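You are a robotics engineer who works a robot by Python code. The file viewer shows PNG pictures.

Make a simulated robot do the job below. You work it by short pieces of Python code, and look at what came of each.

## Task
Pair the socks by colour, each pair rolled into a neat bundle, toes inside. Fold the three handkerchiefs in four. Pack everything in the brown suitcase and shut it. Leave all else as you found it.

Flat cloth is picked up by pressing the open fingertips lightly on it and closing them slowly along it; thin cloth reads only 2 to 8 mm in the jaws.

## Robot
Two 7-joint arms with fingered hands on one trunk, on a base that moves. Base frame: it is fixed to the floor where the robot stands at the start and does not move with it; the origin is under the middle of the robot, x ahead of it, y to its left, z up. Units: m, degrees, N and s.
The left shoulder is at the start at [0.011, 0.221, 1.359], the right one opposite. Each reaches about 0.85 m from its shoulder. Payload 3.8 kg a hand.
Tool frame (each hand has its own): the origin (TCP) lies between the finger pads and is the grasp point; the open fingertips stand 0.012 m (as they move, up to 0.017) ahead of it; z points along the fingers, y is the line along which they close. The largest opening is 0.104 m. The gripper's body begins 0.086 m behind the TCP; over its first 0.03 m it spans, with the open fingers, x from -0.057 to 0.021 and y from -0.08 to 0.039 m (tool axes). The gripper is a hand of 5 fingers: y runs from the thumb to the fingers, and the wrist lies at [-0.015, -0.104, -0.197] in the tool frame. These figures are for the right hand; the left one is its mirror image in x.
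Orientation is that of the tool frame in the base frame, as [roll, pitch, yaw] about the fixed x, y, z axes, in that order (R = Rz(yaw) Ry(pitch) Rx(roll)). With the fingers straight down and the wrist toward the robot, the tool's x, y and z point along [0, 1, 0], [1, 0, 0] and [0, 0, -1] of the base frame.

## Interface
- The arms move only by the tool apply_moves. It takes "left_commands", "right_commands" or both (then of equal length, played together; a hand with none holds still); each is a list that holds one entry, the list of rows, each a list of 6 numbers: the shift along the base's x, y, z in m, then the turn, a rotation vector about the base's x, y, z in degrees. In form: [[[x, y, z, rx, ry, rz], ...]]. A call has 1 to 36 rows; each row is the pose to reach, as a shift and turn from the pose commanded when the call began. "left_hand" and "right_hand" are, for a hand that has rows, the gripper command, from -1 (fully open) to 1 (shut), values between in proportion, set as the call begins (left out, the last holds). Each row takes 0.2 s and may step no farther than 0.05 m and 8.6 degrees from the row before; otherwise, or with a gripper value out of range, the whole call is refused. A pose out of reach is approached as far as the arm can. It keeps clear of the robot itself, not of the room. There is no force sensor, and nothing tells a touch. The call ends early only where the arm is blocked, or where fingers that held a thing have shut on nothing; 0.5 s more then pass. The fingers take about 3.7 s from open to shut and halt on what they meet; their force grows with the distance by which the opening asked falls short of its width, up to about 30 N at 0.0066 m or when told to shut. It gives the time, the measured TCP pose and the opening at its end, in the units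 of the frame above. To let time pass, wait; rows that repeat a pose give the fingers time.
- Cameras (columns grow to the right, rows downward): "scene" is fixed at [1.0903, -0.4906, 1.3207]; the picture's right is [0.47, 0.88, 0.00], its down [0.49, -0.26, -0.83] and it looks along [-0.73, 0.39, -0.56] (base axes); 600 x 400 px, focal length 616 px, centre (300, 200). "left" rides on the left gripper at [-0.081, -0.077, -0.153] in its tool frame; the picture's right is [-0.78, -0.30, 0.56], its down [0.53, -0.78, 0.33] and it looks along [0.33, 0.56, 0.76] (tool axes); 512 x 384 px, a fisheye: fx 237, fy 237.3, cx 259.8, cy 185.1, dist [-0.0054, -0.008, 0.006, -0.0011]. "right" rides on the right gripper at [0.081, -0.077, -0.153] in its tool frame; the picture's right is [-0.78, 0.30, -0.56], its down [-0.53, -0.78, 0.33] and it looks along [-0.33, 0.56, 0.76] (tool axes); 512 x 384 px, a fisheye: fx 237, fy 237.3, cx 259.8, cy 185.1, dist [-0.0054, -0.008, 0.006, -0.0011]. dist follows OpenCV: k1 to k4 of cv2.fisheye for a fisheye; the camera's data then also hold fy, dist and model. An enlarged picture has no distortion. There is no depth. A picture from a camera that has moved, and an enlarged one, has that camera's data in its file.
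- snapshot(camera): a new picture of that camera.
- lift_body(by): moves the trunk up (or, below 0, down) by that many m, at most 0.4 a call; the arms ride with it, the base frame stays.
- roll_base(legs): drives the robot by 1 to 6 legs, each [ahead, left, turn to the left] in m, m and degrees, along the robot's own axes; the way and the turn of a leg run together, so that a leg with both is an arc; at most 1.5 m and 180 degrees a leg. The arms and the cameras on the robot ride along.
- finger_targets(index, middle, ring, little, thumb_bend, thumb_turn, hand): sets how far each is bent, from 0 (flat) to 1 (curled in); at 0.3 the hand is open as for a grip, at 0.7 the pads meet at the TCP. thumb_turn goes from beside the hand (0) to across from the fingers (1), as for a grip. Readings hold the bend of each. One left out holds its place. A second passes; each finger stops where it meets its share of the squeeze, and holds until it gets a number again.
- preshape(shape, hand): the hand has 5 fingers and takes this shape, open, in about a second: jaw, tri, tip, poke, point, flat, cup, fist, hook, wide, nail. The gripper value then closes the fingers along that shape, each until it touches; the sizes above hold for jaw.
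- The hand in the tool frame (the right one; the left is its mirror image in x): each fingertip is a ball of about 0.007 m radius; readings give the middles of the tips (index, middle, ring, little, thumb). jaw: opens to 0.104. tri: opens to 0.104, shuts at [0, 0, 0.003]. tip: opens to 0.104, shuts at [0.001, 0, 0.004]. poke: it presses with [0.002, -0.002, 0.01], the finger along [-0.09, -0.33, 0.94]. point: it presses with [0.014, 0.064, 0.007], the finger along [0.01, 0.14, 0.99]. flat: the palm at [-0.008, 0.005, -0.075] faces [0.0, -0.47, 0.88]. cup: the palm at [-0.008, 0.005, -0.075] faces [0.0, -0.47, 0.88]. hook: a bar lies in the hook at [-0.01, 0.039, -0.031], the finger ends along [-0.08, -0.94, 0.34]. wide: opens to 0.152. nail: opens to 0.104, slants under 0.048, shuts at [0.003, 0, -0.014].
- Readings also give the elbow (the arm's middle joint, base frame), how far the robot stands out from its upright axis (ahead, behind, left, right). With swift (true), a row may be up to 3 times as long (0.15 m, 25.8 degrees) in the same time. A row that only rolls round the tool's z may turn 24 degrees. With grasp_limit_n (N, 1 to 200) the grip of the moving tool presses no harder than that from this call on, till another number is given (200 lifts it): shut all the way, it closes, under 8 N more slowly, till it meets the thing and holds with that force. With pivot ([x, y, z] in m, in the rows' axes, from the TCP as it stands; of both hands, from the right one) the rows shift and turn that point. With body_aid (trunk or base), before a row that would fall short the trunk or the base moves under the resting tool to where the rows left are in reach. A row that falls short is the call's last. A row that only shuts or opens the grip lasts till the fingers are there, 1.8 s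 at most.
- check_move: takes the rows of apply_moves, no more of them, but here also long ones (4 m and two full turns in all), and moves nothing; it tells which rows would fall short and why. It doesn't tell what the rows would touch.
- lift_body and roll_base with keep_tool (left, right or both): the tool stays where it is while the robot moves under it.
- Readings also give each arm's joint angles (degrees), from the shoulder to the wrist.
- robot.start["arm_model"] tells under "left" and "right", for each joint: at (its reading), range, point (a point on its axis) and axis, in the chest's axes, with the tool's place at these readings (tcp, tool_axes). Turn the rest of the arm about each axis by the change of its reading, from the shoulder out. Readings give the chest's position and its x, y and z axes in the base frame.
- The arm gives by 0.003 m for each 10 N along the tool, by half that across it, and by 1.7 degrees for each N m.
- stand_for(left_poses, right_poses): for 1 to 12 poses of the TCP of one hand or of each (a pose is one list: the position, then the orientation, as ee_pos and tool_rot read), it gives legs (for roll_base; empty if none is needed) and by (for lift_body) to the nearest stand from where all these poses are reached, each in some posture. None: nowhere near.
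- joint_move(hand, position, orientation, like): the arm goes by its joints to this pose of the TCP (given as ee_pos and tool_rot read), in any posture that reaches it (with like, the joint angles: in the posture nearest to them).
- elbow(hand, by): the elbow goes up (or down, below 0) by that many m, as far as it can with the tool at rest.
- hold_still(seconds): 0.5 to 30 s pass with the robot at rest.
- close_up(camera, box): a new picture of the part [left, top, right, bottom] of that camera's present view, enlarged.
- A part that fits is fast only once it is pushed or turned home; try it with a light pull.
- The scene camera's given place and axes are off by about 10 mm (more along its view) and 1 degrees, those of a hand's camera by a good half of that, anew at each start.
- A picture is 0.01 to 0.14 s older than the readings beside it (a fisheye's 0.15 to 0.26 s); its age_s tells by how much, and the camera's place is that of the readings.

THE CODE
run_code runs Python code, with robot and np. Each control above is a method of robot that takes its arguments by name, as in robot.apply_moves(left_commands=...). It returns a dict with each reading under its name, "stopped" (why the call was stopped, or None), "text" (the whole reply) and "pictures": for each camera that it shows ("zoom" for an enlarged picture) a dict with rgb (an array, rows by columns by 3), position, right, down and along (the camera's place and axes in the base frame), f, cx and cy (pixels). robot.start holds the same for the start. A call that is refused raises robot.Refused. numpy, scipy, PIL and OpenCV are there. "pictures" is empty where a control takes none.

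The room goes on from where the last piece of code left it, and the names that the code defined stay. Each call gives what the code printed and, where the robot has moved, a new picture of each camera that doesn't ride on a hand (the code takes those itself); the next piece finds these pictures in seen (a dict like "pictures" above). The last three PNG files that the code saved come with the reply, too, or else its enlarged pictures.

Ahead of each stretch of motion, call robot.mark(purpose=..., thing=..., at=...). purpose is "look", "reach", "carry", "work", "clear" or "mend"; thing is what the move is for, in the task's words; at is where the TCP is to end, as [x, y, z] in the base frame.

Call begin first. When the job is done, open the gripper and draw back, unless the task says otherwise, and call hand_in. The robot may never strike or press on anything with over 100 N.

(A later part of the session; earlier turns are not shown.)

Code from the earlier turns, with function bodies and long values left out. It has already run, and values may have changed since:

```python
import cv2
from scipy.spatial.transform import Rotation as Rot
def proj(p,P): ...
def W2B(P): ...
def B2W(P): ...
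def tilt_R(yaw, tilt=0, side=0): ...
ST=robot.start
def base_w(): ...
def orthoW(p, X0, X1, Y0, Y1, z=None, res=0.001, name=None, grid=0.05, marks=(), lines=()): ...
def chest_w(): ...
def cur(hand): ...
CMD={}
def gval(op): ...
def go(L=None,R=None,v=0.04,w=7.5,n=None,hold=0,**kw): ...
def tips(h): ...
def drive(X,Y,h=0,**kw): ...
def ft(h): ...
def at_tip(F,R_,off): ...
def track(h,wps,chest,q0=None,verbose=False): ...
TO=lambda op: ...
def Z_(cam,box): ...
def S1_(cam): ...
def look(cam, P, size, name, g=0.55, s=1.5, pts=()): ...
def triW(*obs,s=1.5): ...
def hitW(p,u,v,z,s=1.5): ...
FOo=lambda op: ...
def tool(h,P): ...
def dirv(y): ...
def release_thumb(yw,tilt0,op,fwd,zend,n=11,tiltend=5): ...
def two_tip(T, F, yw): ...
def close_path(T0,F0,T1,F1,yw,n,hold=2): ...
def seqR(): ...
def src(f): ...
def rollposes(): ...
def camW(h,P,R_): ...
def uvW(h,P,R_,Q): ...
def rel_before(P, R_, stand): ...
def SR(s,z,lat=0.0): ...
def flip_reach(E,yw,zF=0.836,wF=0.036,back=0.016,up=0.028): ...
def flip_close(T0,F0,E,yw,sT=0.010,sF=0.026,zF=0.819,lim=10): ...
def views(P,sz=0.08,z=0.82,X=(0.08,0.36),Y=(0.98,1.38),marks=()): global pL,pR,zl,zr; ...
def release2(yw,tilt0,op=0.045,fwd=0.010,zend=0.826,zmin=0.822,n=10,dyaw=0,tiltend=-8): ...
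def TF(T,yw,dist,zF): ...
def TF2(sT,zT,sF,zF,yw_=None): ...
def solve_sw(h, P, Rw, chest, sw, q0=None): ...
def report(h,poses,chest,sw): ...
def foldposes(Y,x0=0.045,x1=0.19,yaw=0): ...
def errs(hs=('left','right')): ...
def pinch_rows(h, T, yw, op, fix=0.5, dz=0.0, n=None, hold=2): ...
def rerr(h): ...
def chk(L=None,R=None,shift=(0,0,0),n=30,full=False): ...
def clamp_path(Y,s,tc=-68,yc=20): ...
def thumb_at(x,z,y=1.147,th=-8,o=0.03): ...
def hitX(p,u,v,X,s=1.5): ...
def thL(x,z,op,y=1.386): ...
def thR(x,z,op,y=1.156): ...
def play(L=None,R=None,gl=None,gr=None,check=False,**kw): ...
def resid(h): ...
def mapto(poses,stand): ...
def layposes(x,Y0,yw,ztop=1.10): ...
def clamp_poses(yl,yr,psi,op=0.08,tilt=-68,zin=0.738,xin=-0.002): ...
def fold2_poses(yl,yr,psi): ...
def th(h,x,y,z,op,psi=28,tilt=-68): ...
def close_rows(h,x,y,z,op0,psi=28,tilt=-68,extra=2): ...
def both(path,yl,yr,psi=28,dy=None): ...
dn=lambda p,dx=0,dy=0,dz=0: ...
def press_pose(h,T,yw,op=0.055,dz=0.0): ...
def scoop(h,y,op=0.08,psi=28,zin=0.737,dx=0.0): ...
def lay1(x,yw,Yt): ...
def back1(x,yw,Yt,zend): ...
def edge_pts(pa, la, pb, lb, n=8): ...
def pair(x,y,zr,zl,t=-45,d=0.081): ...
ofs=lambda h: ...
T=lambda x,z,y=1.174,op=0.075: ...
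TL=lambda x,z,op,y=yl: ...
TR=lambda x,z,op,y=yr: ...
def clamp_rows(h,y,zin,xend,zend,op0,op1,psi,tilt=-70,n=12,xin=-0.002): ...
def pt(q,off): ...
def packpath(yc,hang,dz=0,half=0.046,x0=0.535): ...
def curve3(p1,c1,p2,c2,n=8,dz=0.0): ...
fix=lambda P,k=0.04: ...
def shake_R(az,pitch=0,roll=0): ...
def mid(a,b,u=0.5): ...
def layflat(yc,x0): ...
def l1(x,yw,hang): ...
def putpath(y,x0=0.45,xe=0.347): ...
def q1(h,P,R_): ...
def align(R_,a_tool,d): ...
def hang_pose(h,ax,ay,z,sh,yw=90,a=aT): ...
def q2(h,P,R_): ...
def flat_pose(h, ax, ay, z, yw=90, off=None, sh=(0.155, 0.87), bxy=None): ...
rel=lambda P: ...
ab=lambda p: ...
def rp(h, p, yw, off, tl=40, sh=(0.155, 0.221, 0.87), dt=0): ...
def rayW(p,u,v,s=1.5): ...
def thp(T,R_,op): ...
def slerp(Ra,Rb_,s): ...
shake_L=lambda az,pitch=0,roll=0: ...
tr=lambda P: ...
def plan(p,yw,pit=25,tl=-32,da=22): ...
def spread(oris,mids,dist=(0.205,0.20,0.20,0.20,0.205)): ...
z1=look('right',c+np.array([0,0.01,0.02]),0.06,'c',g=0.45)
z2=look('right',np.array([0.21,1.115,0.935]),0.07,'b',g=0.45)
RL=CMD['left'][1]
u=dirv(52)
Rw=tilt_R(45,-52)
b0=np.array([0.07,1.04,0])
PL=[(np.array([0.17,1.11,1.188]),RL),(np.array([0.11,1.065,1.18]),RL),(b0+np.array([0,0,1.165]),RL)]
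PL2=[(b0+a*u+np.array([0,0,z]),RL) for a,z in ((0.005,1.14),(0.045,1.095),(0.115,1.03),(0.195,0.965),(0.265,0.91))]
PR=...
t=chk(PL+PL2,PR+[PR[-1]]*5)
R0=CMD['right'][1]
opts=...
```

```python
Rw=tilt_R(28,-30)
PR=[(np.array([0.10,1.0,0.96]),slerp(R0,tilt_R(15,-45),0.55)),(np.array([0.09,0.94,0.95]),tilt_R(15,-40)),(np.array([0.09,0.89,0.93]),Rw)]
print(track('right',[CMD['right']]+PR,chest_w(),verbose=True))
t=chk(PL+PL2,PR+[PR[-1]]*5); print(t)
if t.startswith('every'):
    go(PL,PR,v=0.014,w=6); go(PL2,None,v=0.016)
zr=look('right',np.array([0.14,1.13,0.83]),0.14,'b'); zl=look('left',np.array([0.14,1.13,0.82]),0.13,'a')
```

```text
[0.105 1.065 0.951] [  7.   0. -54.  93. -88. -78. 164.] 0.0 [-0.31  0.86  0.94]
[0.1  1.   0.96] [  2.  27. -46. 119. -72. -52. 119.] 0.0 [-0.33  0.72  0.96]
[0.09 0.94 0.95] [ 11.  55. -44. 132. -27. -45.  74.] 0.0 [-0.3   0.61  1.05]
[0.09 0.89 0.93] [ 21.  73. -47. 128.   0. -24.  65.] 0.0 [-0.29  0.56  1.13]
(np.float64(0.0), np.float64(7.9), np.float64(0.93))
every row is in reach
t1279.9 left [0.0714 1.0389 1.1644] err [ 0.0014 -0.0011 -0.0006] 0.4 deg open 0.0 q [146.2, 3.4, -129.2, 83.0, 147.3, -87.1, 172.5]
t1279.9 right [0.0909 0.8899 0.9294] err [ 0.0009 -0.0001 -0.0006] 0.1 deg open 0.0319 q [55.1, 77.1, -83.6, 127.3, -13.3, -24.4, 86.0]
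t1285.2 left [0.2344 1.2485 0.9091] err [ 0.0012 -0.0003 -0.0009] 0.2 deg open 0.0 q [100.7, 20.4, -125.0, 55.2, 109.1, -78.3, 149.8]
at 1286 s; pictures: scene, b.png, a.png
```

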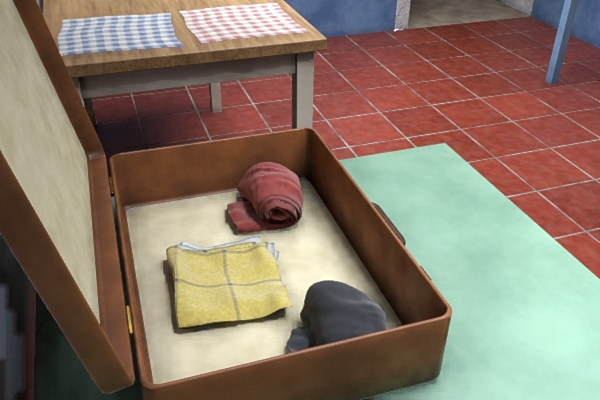

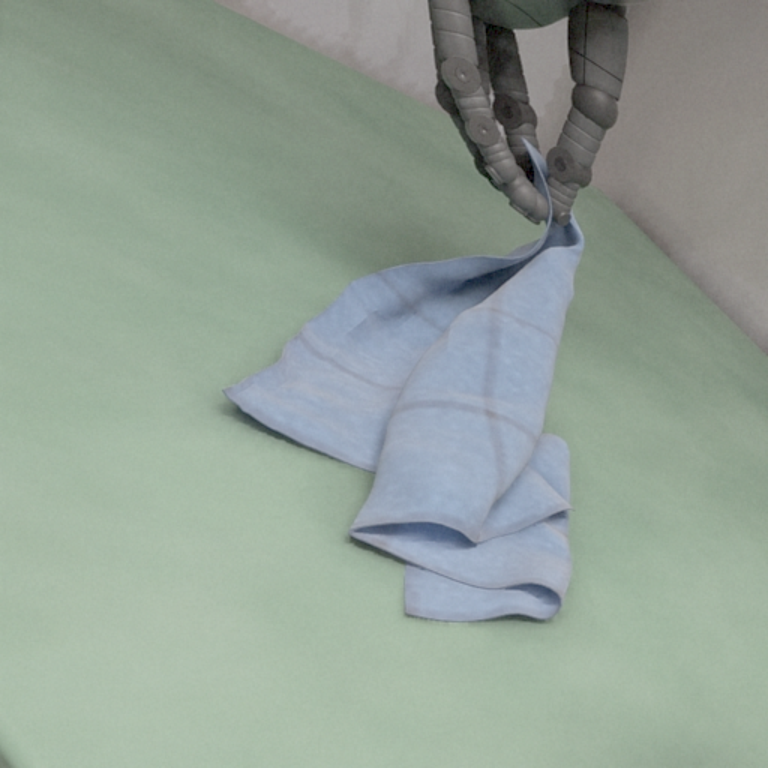

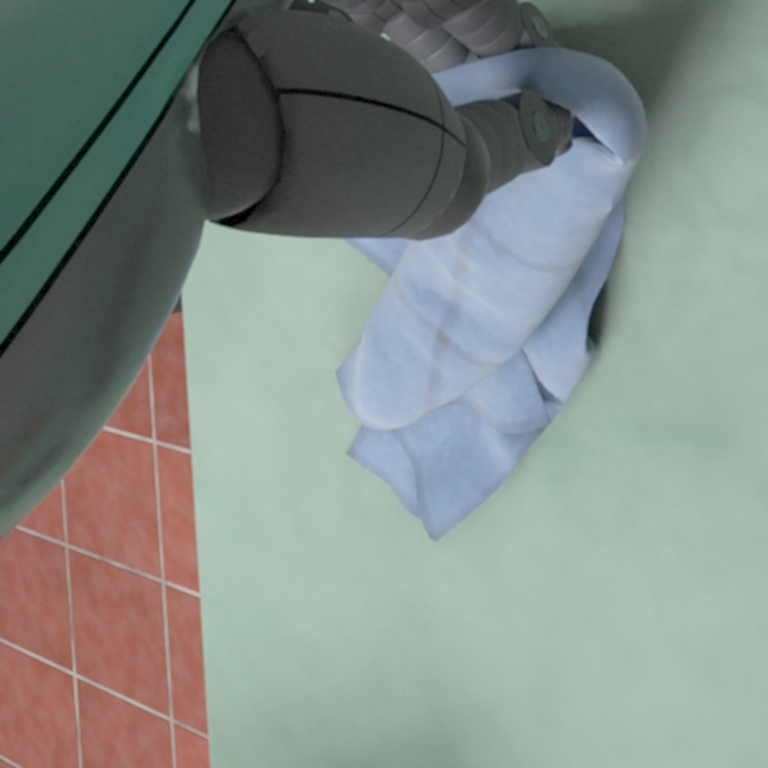

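```python
for nm,a,b in (('p1',(337,372),(350,535)),('c2',(348,453),(405,615)),('tipR',(560,403),(570,509)),('ridge',(375,428),(476,543)),('S',(435,541),(548,618))):
    print(nm,triW((zl,*a),(zr,*b)))
print('c3',hitW(zr,224,391,0.805))
Cq=np.array([0.15,1.10,0.82])
zr=look('right',Cq,0.065,'b',g=0.5); zl=look('left',Cq,0.075,'a',g=0.5)
```

```text
p1 (array([0.0885, 1.1005, 0.8042]), array([0.0005, 0.0005]))
c2 (array([0.088 , 1.0606, 0.7995]), array([0.0001, 0.0001]))
tipR (array([0.1957, 1.1058, 0.8037]), array([0.0007, 0.0007]))
ridge (array([0.1186, 1.0831, 0.8149]), array([0.0056, 0.0056]))
S (array([0.1349, 1.0383, 0.8059]), array([0.0015, 0.0015]))
c3 [0.0871 1.1831 0.805 ]
at 1286 s; pictures: b.png, a.png
```

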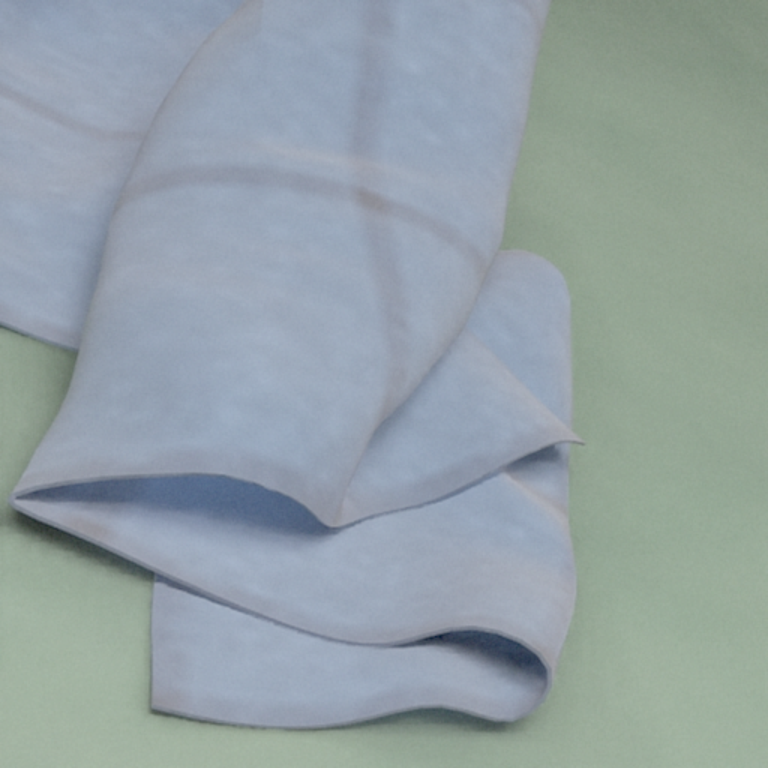

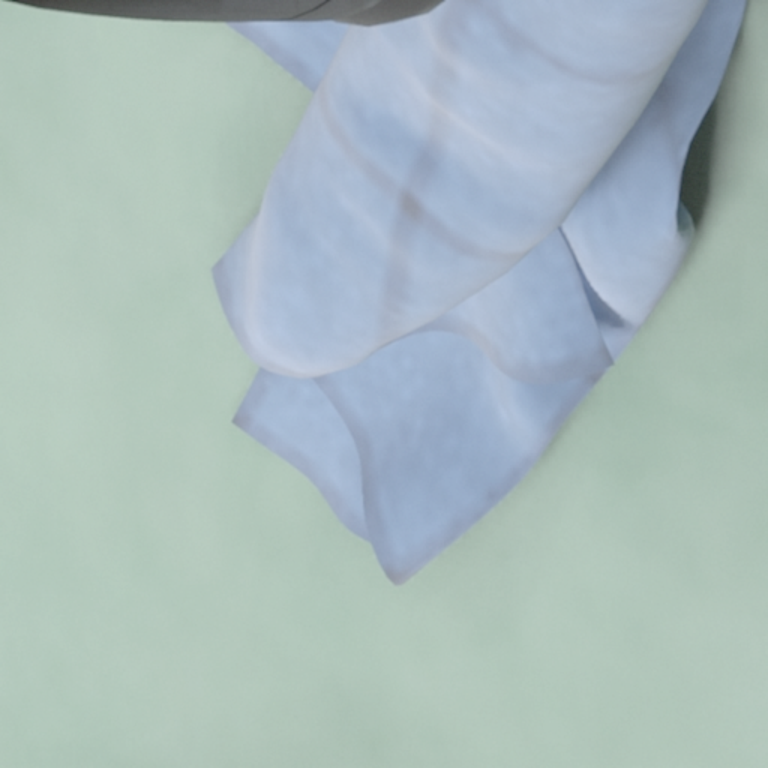

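```python
Cq=cur('left')[0]+np.array([-0.01,-0.015,-0.02])
zr=look('right',Cq,0.05,'b',g=0.5); zl=look('left',Cq+np.array([0.01,0,0]),0.045,'a',g=0.5)
zc=look('right',np.array([0.13,1.2,0.83]),0.07,'c',g=0.5)
```

```text
at 1286 s; pictures: b.png, a.png, c.png
```

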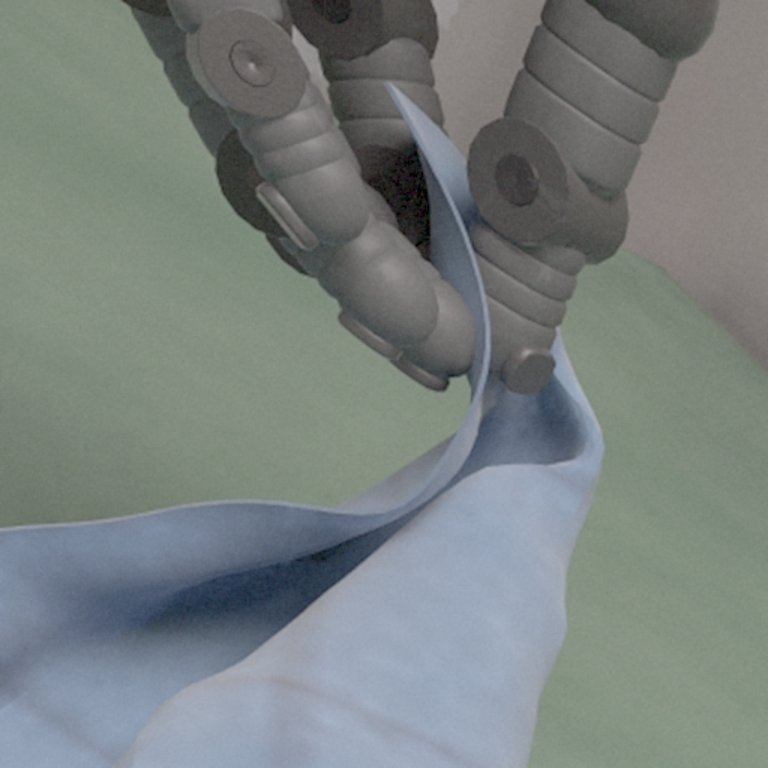

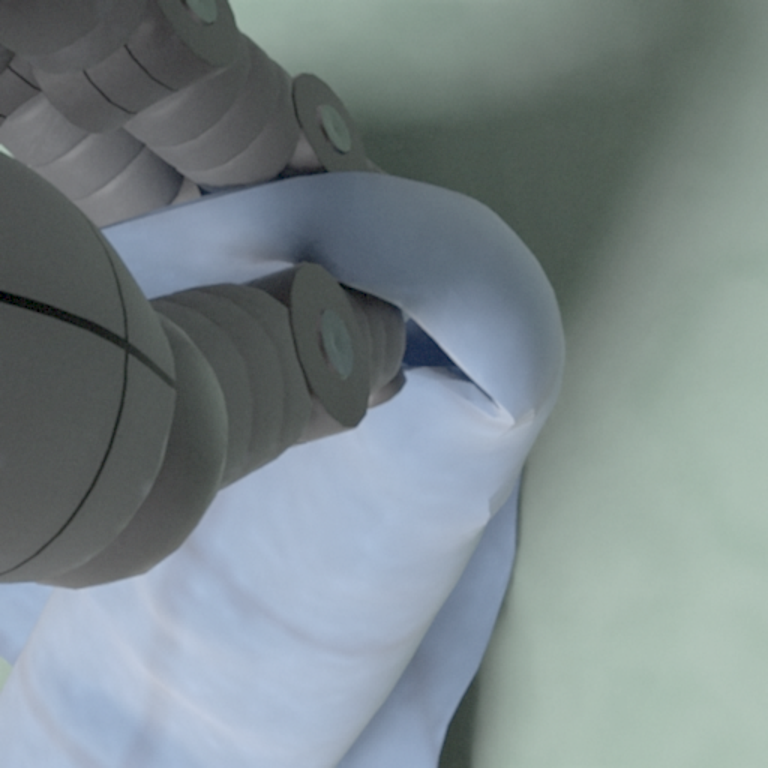

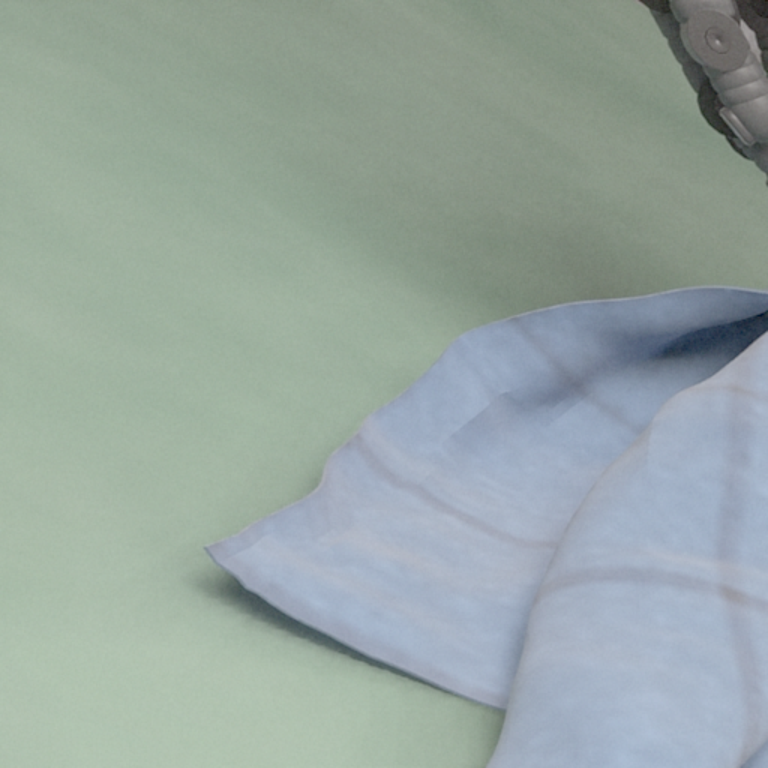

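```python
pL0,RL0=CMD['left']
P1=[(np.array([0.245,1.262,0.875]),tilt_R(112,20))]
PL=[(np.array([0.24,1.275,0.91]),tilt_R(100,16)),(np.array([0.19,1.27,0.93]),tilt_R(45,8)),(np.array([0.125,1.23,0.91]),tilt_R(-22,2))]
PR=[(np.array([0.09,0.90,0.93]),Rw),(np.array([0.085,0.94,0.92]),tilt_R(26,-14)),(np.array([0.085,0.99,0.90]),tilt_R(24,2))]
t=chk(P1+PL,PR[:1]+PR); print(t)
if t.startswith('every'):
    go(P1,None,v=0.012); go([P1[0]],None,n=4,gl=gval(0.03)); go(PL,PR,v=0.02,w=7,gr=gval(0.03))
pl=S1_('left'); pr=S1_('right')
orthoW(pl,-0.05,0.35,0.95,1.35,z=0.803,res=0.0005,name='a'); orthoW(pr,-0.05,0.35,0.95,1.35,z=0.803,res=0.0005,name='b')
```

```text
every row is in reach
t1286.9 left [0.2465 1.2613 0.8746] err [ 0.0015 -0.0007 -0.0004] 0.4 deg open 0.0 q [93.9, 13.9, -125.6, 41.5, 106.3, -79.6, 137.7]
t1288.7 left [0.2464 1.261  0.8747] err [ 0.0014 -0.001  -0.0003] 0.3 deg open 0.0293 q [93.9, 14.0, -125.6, 41.7, 106.3, -79.5, 137.9]
t1293.3 left [0.1264 1.2295 0.9092] err [ 0.0014 -0.0005 -0.0008] 0.2 deg open 0.0293 q [105.7, 56.5, -123.6, 111.7, 57.9, -38.6, 51.0]
t1293.3 right [0.0855 0.9905 0.899 ] err [ 0.0005  0.0005 -0.001 ] 0.4 deg open 0.0304 q [76.4, 46.5, -92.5, 115.5, 44.0, -59.0, 56.1]
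at 1293 s; pictures: scene, a.png, b.png
```

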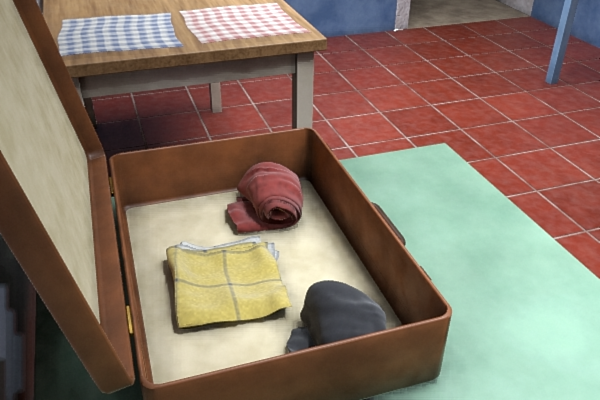

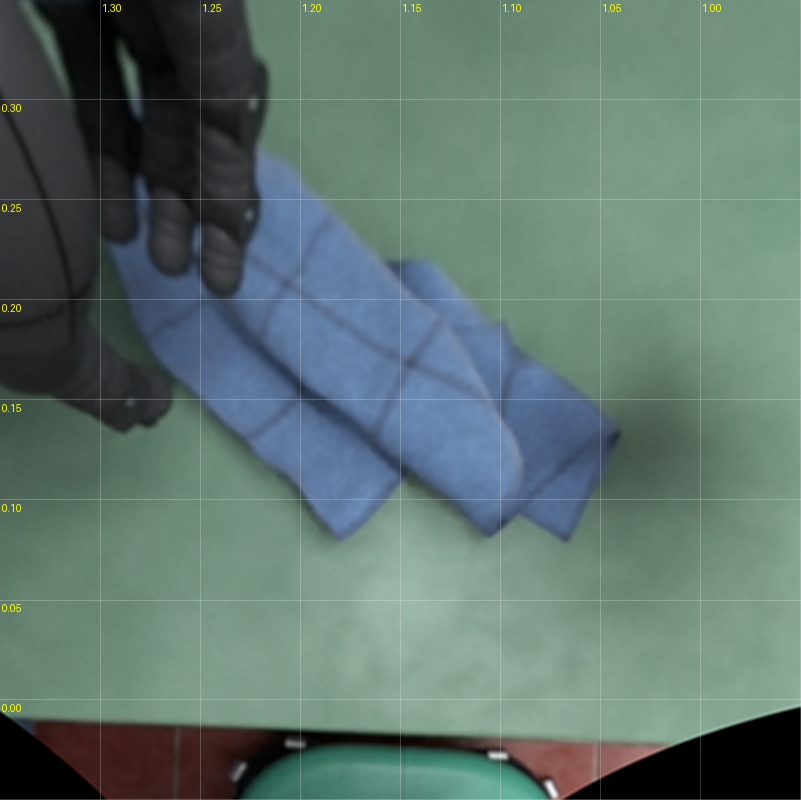

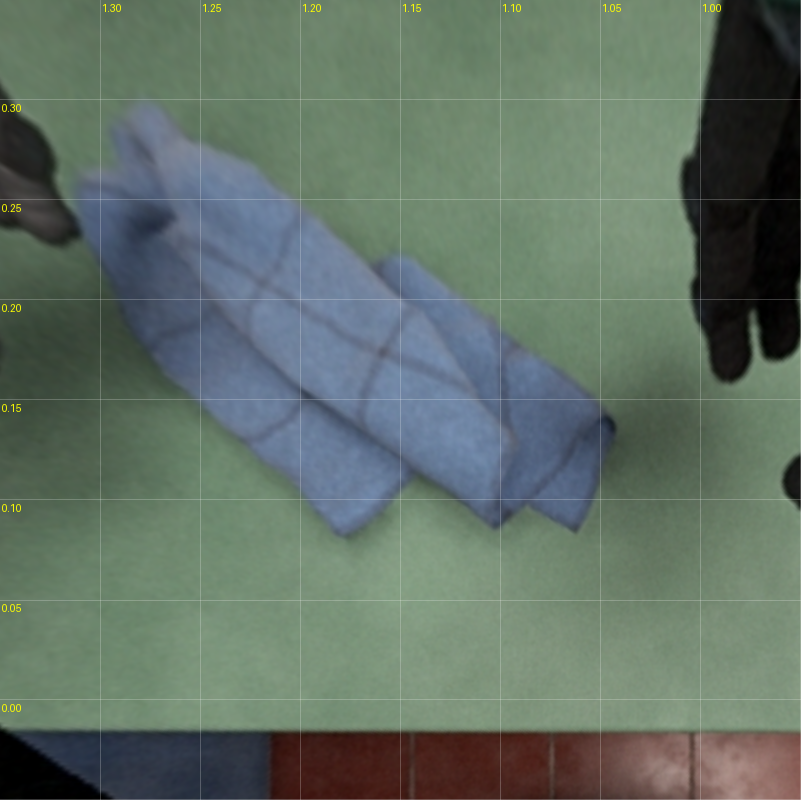

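```python
drive(-0.48,1.12,0)
bx,by_,bh=base_w(); Rb=Rot.from_euler('z',bh,degrees=True).as_matrix(); B0=np.array([bx,by_,0])
ft('left'); ft('right')
oi=lambda h: np.array(ST[h+'_fingertips'])[0]
def pr_(h,x,y,z,yw,tl=10): return at_tip([x,y,z],tilt_R(yw,tl),oi(h))
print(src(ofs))
La=[pr_('left',0.108,1.173,0.86,-22),pr_('left',0.108,1.173,0.822,-22)]; Ra=[pr_('right',0.096,1.066,0.855,28),pr_('right',0.096,1.066,0.818,28)]
Lb=[pr_('left',0.108,1.173,0.8055,-22),pr_('left',0.03,1.238,0.8055,-48)]; Rb_=[pr_('right',0.096,1.066,0.8015,28),pr_('right',0.02,1.005,0.8015,48)]
print(chk(La+Lb,Ra+Rb_))
```

```text
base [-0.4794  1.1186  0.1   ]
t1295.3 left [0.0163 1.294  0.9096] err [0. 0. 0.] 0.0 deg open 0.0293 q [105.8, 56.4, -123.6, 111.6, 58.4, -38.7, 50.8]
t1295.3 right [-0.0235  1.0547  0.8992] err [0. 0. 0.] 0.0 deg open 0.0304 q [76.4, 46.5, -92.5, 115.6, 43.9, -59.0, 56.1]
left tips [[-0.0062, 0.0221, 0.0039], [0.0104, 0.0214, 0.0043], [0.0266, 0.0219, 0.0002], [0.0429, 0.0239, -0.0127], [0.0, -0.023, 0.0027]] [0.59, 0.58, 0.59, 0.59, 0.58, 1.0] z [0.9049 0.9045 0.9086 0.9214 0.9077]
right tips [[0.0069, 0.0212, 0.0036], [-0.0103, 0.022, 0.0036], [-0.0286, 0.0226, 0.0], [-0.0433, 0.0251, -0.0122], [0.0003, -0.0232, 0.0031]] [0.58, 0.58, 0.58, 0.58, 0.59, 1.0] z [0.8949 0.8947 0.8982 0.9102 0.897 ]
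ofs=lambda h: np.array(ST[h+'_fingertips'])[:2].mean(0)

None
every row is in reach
at 1295 s; pictures: scene
```

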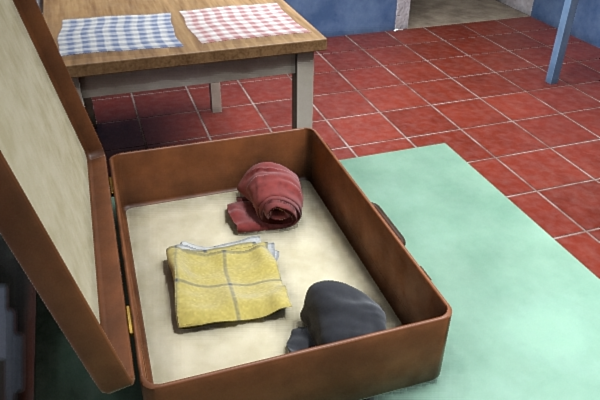

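```python
go(La,Ra,v=0.022,w=5)
print(tips('left')[:3],tips('right')[:3])
zl=look('left',np.array([0.10,1.12,0.805]),0.09,'a'); zr=look('right',np.array([0.10,1.12,0.805]),0.09,'b')
print('c3 L',hitW(zl,0,0,0.805))
for z,n in ((zl,'a.png'),(zr,'b.png')):
    im=cv2.imread(n)
    for P in list(tips('left')[:3])+list(tips('right')[:3]):
        u,v=(proj(z,W2B(np.array([P[0],P[1],0.803])))+0.5)*1.5; cv2.circle(im,(int(u),int(v)),6,(0,0,255),1)
    cv2.imwrite(n,im)
```

```text
t1297.5 left [0.0907 1.1867 0.8293] err [-0.0001  0.0001 -0.0004] 0.2 deg open 0.0293 q [91.6, 23.2, -118.7, 74.8, 75.6, -38.8, 42.3]
t1297.5 right [0.0815 1.0507 0.8255] err [0.0002 0.0003 0.0003] 0.1 deg open 0.0304 q [75.0, 28.2, -93.6, 75.8, 63.8, -49.5, 28.0]
[[0.1079 1.1731 0.8216]
 [0.1134 1.1888 0.8214]
 [0.1206 1.2034 0.8254]] [[0.0961 1.0663 0.8182]
 [0.1049 1.0515 0.8181]
 [0.1146 1.0359 0.8215]]
c3 L [0.3483 1.0651 0.805 ]
at 1297 s; pictures: scene, a.png, b.png
```

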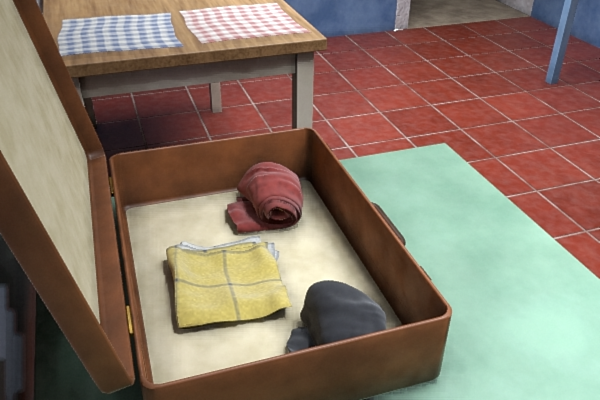

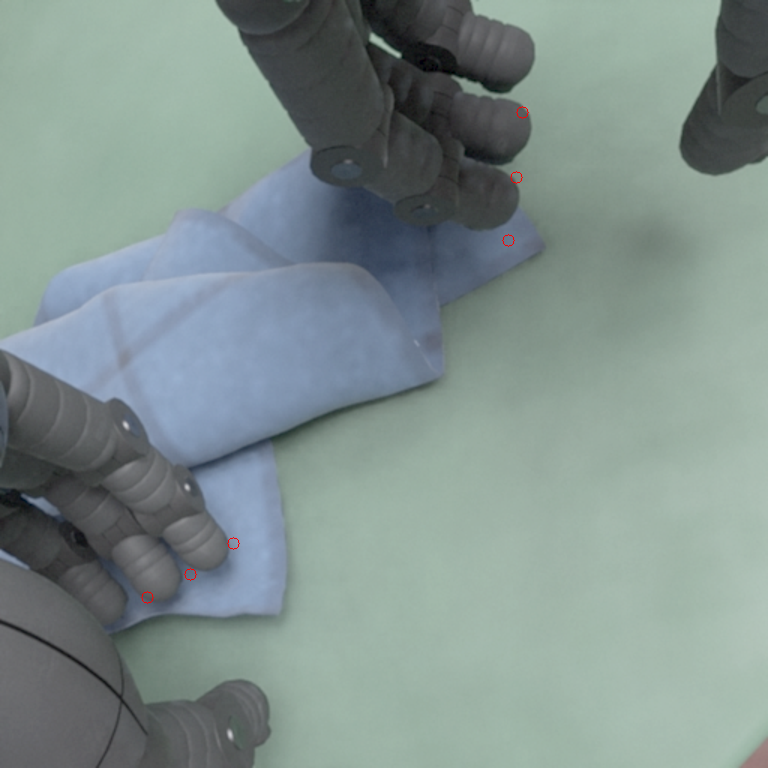

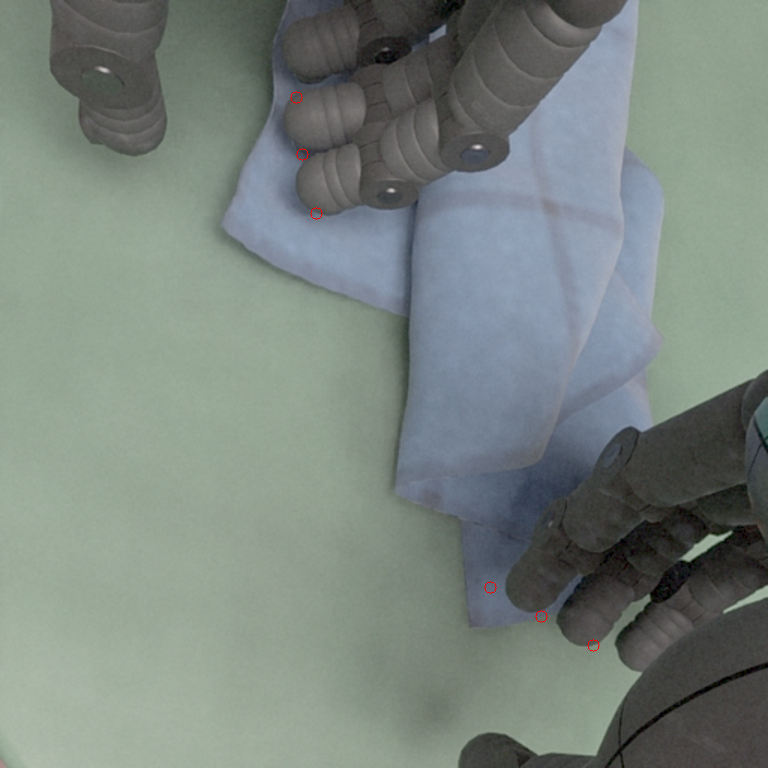

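```python
L1_=[pr_('left',0.108,1.173,0.8055,-22)]; R1_=[pr_('right',0.098,1.067,0.8015,28)]
go(L1_,R1_,v=0.006)
print(tips('left')[:2,2],tips('right')[:2,2],ST['left_bend'],ST['right_bend'])
L2_=[pr_('left',0.075,1.205,0.8055,-35)]; R2_=[pr_('right',0.062,1.035,0.8015,38)]
go(L2_,R2_,v=0.008,w=3)
zl=look('left',np.array([0.10,1.12,0.805]),0.12,'a'); zr=look('right',np.array([0.10,1.12,0.805]),0.12,'b')
```

```text
t1298.4 left [0.0913 1.1863 0.8165] err [ 0.0005 -0.0003  0.0033] 0.2 deg open 0.0296 q [89.7, 22.4, -118.7, 73.0, 74.7, -37.6, 42.4]
t1298.4 right [0.0834 1.0517 0.8108] err [0.     0.0003 0.0021] 0.1 deg open 0.0304 q [73.5, 26.9, -93.7, 73.1, 63.3, -47.8, 27.2]
[0.8092 0.8088] [0.8036 0.8034] [0.6, 0.59, 0.59, 0.59, 0.58, 1.0] [0.59, 0.58, 0.58, 0.58, 0.59, 1.0]
t1300.5 left [0.0631 1.2196 0.817 ] err [ 0.0007 -0.0014  0.0042] 0.9 deg open 0.0299 q [91.1, 31.6, -119.8, 81.4, 79.8, -32.4, 24.2]
t1300.5 right [0.0499 1.0187 0.811 ] err [-0.0004  0.0006  0.0023] 0.3 deg open 0.0299 q [72.7, 36.4, -93.9, 83.0, 67.2, -45.5, 15.6]
at 1300 s; pictures: scene, a.png, b.png
```

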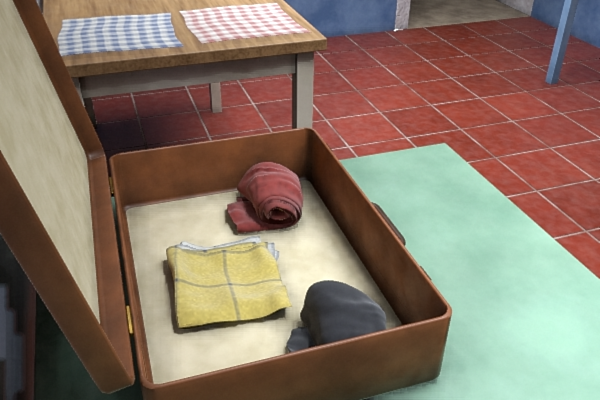

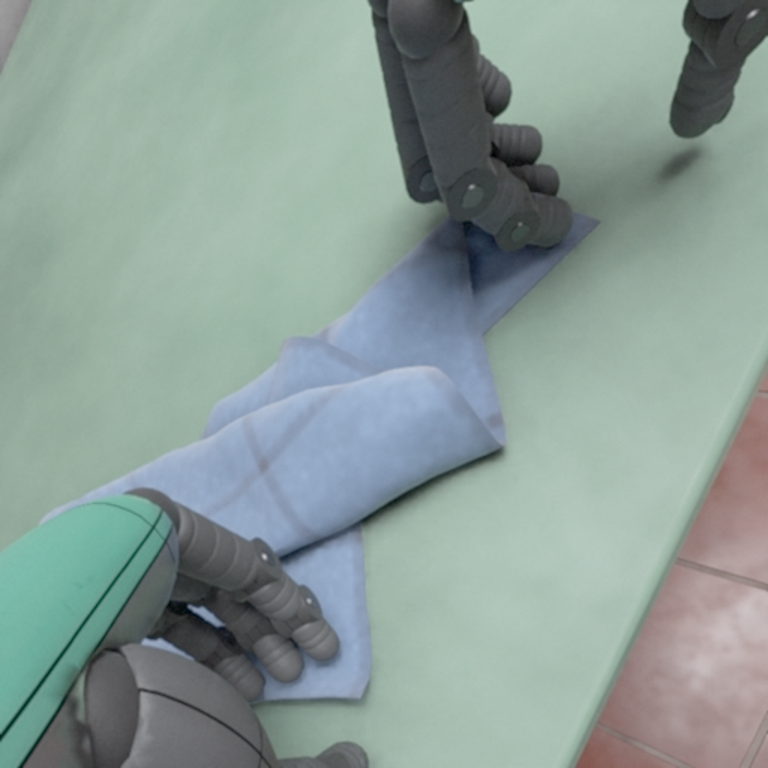

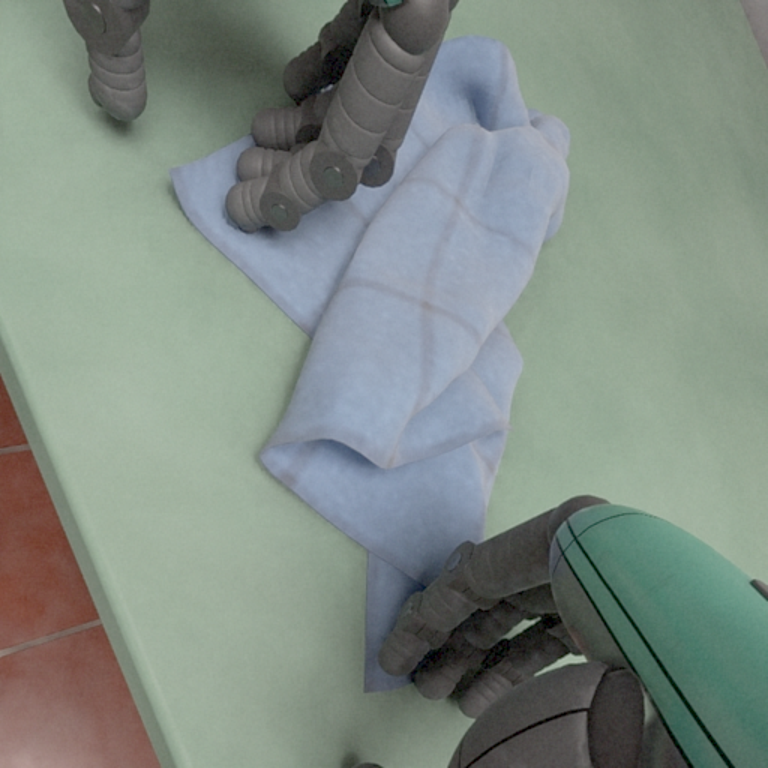

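```python
go([pr_('left',0.068,1.211,0.8072,-38),pr_('left',0.03,1.243,0.8072,-50)],[pr_('right',0.054,1.029,0.8022,40),pr_('right',0.016,1.0,0.8022,52)],v=0.008,w=3)
zl=look('left',np.array([0.08,1.12,0.805]),0.14,'a'); zr=look('right',np.array([0.08,1.12,0.805]),0.14,'b')
orthoW(S1_('right'),-0.07,0.33,0.93,1.33,z=0.803,res=0.0005,name='c')
```

```text
t1302.8 left [0.0204 1.2638 0.8167] err [-0.0004  0.0003  0.0013] 0.3 deg open 0.0302 q [91.8, 42.5, -120.3, 90.2, 89.3, -31.0, -2.1]
t1302.8 right [0.0091 0.9812 0.812 ] err [0.0004 0.0005 0.0026] 0.4 deg open 0.0293 q [71.8, 46.4, -94.0, 91.8, 75.4, -43.5, -4.4]
at 1303 s; pictures: scene, a.png, b.png, c.png
```

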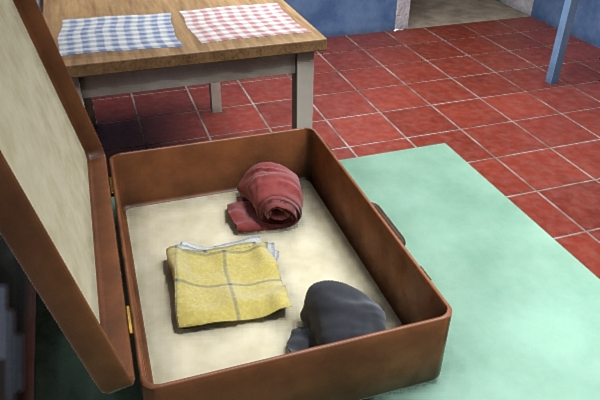

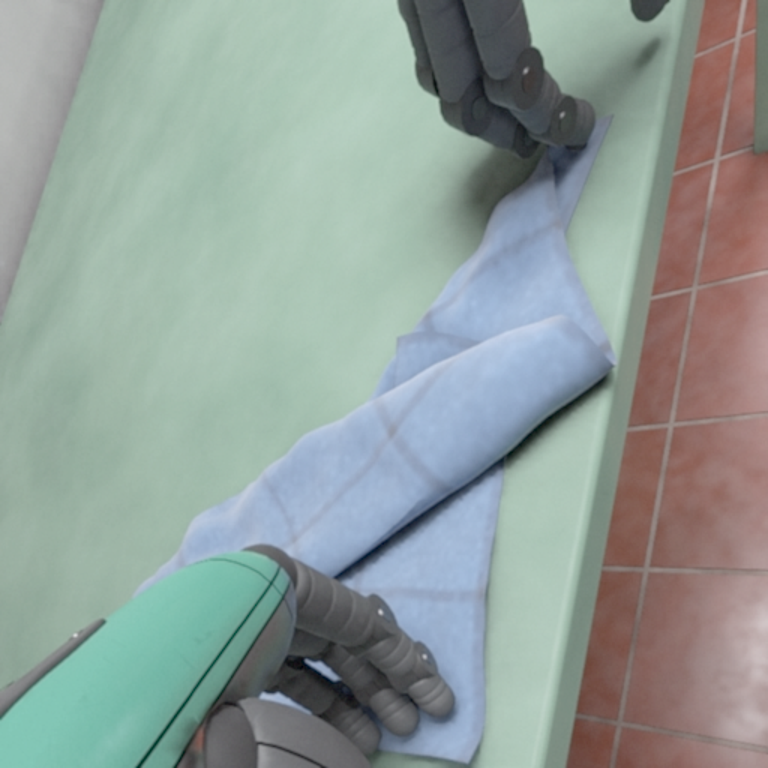

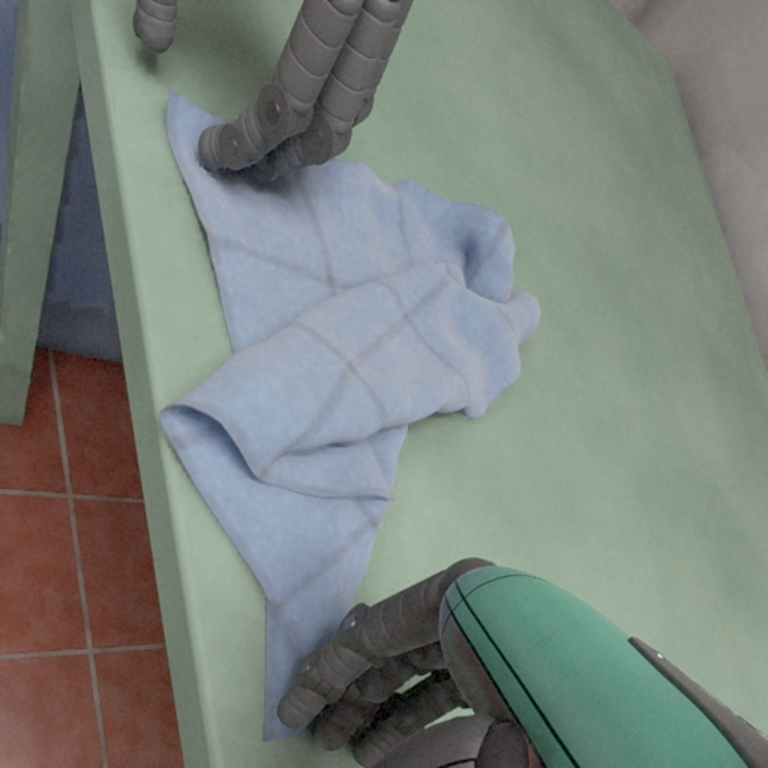

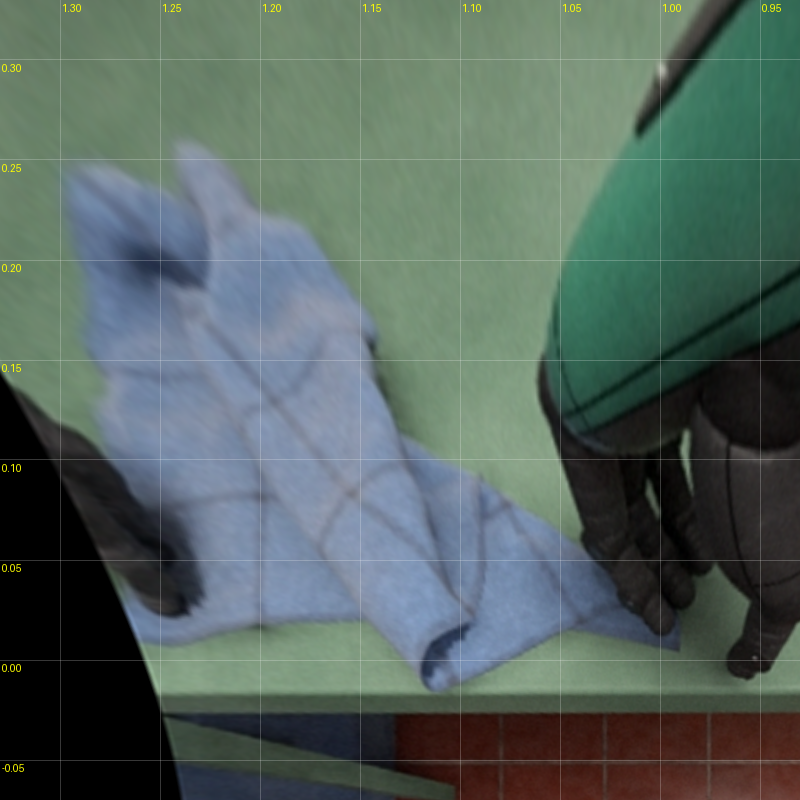

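```python
Cq=np.array([0.01,1.105,0.815])
zl=look('left',Cq,0.05,'a',g=0.5); zr=look('right',Cq,0.05,'b',g=0.5)
print(B2W(zl['position']),B2W(zr['position']))
```

```text
[-0.0714  1.2513  0.9745] [-0.089   0.9916  0.9795]
at 1303 s; pictures: a.png, b.png
```

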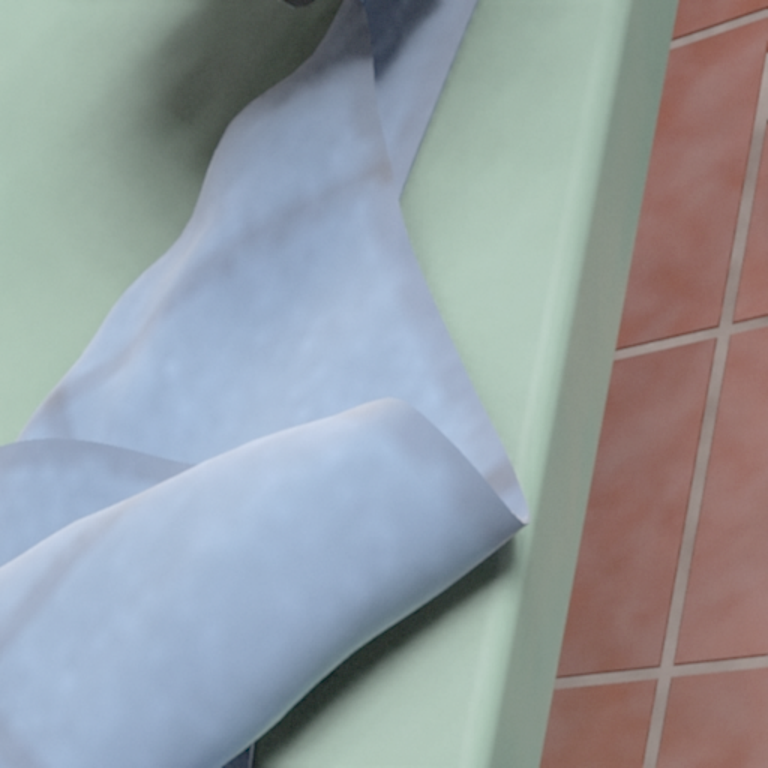

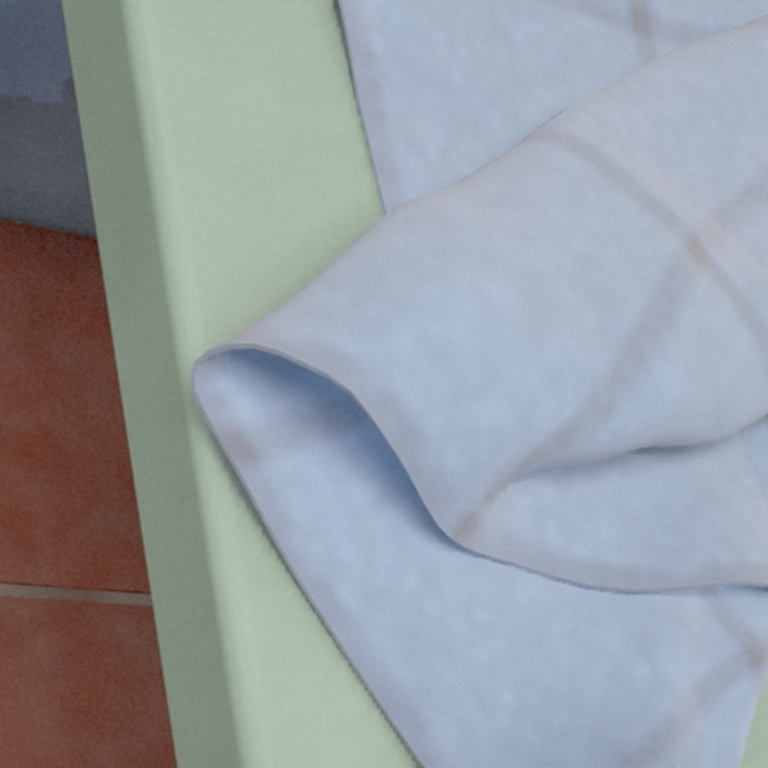

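```python
print(triW((zl,527,520),(zr,195,375)))
print(curve3(zr,[(200,360),(235,345),(290,358),(345,390),(385,435),(420,495),(450,540)],zl,[(525,523),(480,485),(440,435),(400,400),(370,402),(330,415),(280,432)],n=7).round(4))
print(hitW(zr,450,540,0.803),hitW(zr,250,490,0.80),hitW(zl,510,478,0.80))
```

```text
(array([-0.0139,  1.1146,  0.8016]), array([0.0002, 0.0002]))
[[-0.0137  1.1159  0.8033  0.0002  1.    ]
 [-0.0086  1.1141  0.81    0.0002 16.    ]
 [-0.0034  1.1092  0.8147  0.0002 32.    ]
 [ 0.0022  1.1043  0.8165  0.0002 45.    ]
 [ 0.0083  1.1003  0.8136  0.     53.    ]
 [ 0.0142  1.0961  0.8089  0.0002 59.    ]
 [ 0.0214  1.0919  0.8039  0.     67.    ]]
[0.022  1.0925 0.803 ] [-0.0079  1.0988  0.8   ] [-0.0095  1.1058  0.8   ]
at 1303 s; pictures: none, as the robot has not moved
```

```python
ywp=-48; Cp=np.array([0.016,1.119,0])
def ridge(z,tl=-4,c=Cp): 
    R_=tilt_R(ywp,tl); return (c+np.array([0,0,z])-R_@np.array([0,0,0.0035]),R_)
PL=[pr_('left',0.03,1.243,0.83,-50),(np.array([0.018,1.19,0.858]),tilt_R(-49,2)),ridge(0.845),ridge(0.812)]
carry=[ridge(0.85),(np.array([0.07,1.075,0.868]),tilt_R(-45,-10)),(np.array([0.125,1.035,0.84]),tilt_R(-42,-15))]
t=chk(PL+carry,None); print(t)
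if t.startswith('every'):
    go(PL[:3],None,v=0.018,gl=gval(0.05)); go(PL[3:],None,v=0.008)
    print(tips('left'))
zl=look('left',Cp+np.array([0,0,0.81]),0.06,'a',g=0.5); zr=look('right',Cp+np.array([0,0,0.81]),0.06,'b',g=0.5)
```

```text
every row is in reach
t1305.9 left [0.0165 1.1199 0.8482] err [ 0.0007  0.0008 -0.0003] 0.2 deg open 0.0493 q [87.8, 33.0, -113.6, 96.5, 53.9, -27.2, 38.8]
t1307.5 left [0.0155 1.1201 0.8156] err [-0.0003  0.0009  0.0001] 0.2 deg open 0.0493 q [83.0, 31.6, -113.1, 92.7, 49.8, -25.2, 39.7]
[[ 0.032   1.0921  0.8142]
 [ 0.0459  1.1032  0.8137]
 [ 0.0578  1.114   0.8177]
 [ 0.0706  1.1237  0.8302]
 [-0.0063  1.1441  0.8107]]
at 1308 s; pictures: scene, a.png, b.png
```

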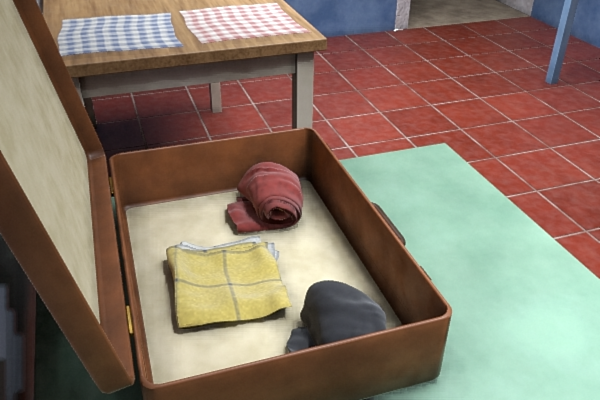

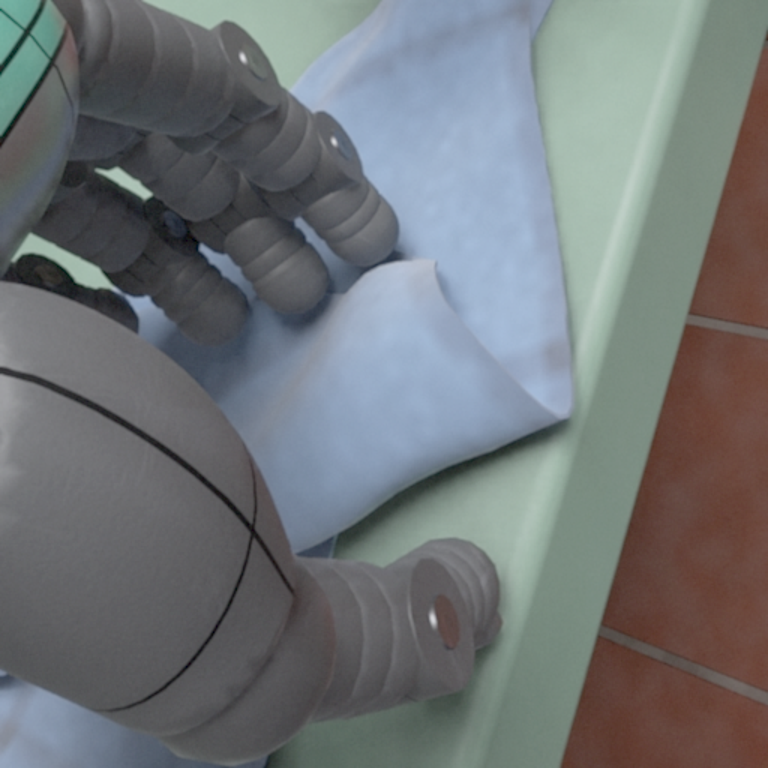

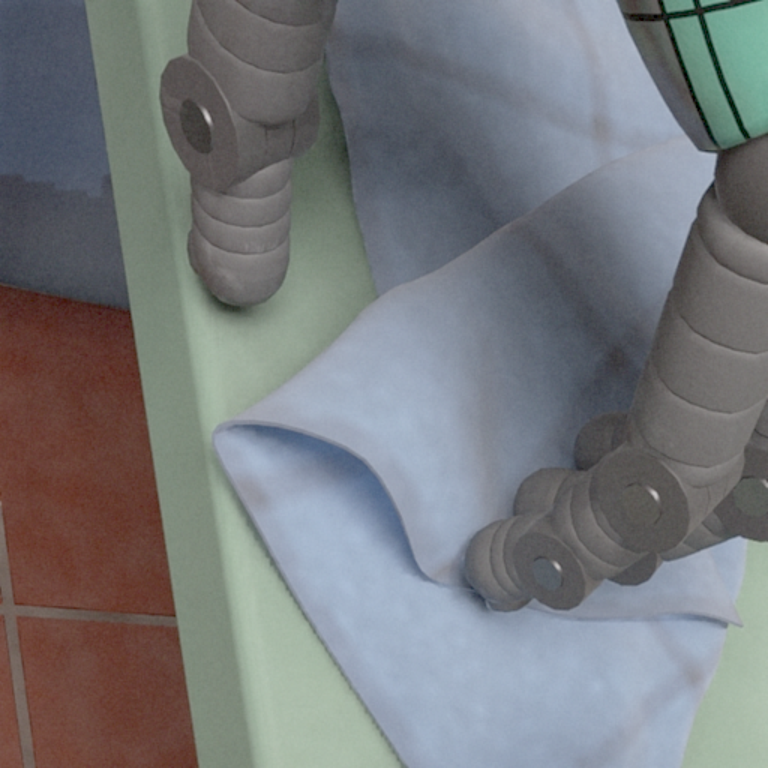

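```python
go([ridge(0.8105)],None,n=3,hold=8,gl=1,grasp_limit_n=12); ft('left')
go([ridge(0.845,-6,Cp+np.array([0.008,-0.006,0]))],None,v=0.01)
zl=look('left',Cp+np.array([0.01,-0.02,0.82]),0.08,'a',g=0.5); zr=look('right',Cp+np.array([0.01,-0.02,0.82]),0.08,'b',g=0.5)
```

```text
t1312.1 left [0.0159 1.12   0.8151] err [0.0001 0.0009 0.0011] 0.2 deg open 0.0 q [82.9, 31.6, -113.0, 92.5, 49.8, -25.1, 39.6]
left tips [[-0.0052, 0.0025, 0.0042], [0.0112, 0.0019, 0.0045], [0.0267, -0.0002, 0.0003], [0.0424, 0.0026, -0.0125], [0.0006, -0.0116, 0.0044]] [0.7, 0.71, 0.72, 0.72, 0.7, 1.0] z [0.8111 0.8107 0.8148 0.8278 0.8099]
t1313.7 left [0.0239 1.114  0.8481] err [ 0.0002  0.0007 -0.0004] 0.4 deg open 0.0 q [86.4, 32.5, -112.4, 95.0, 52.1, -26.0, 39.2]
at 1314 s; pictures: scene, a.png, b.png
```

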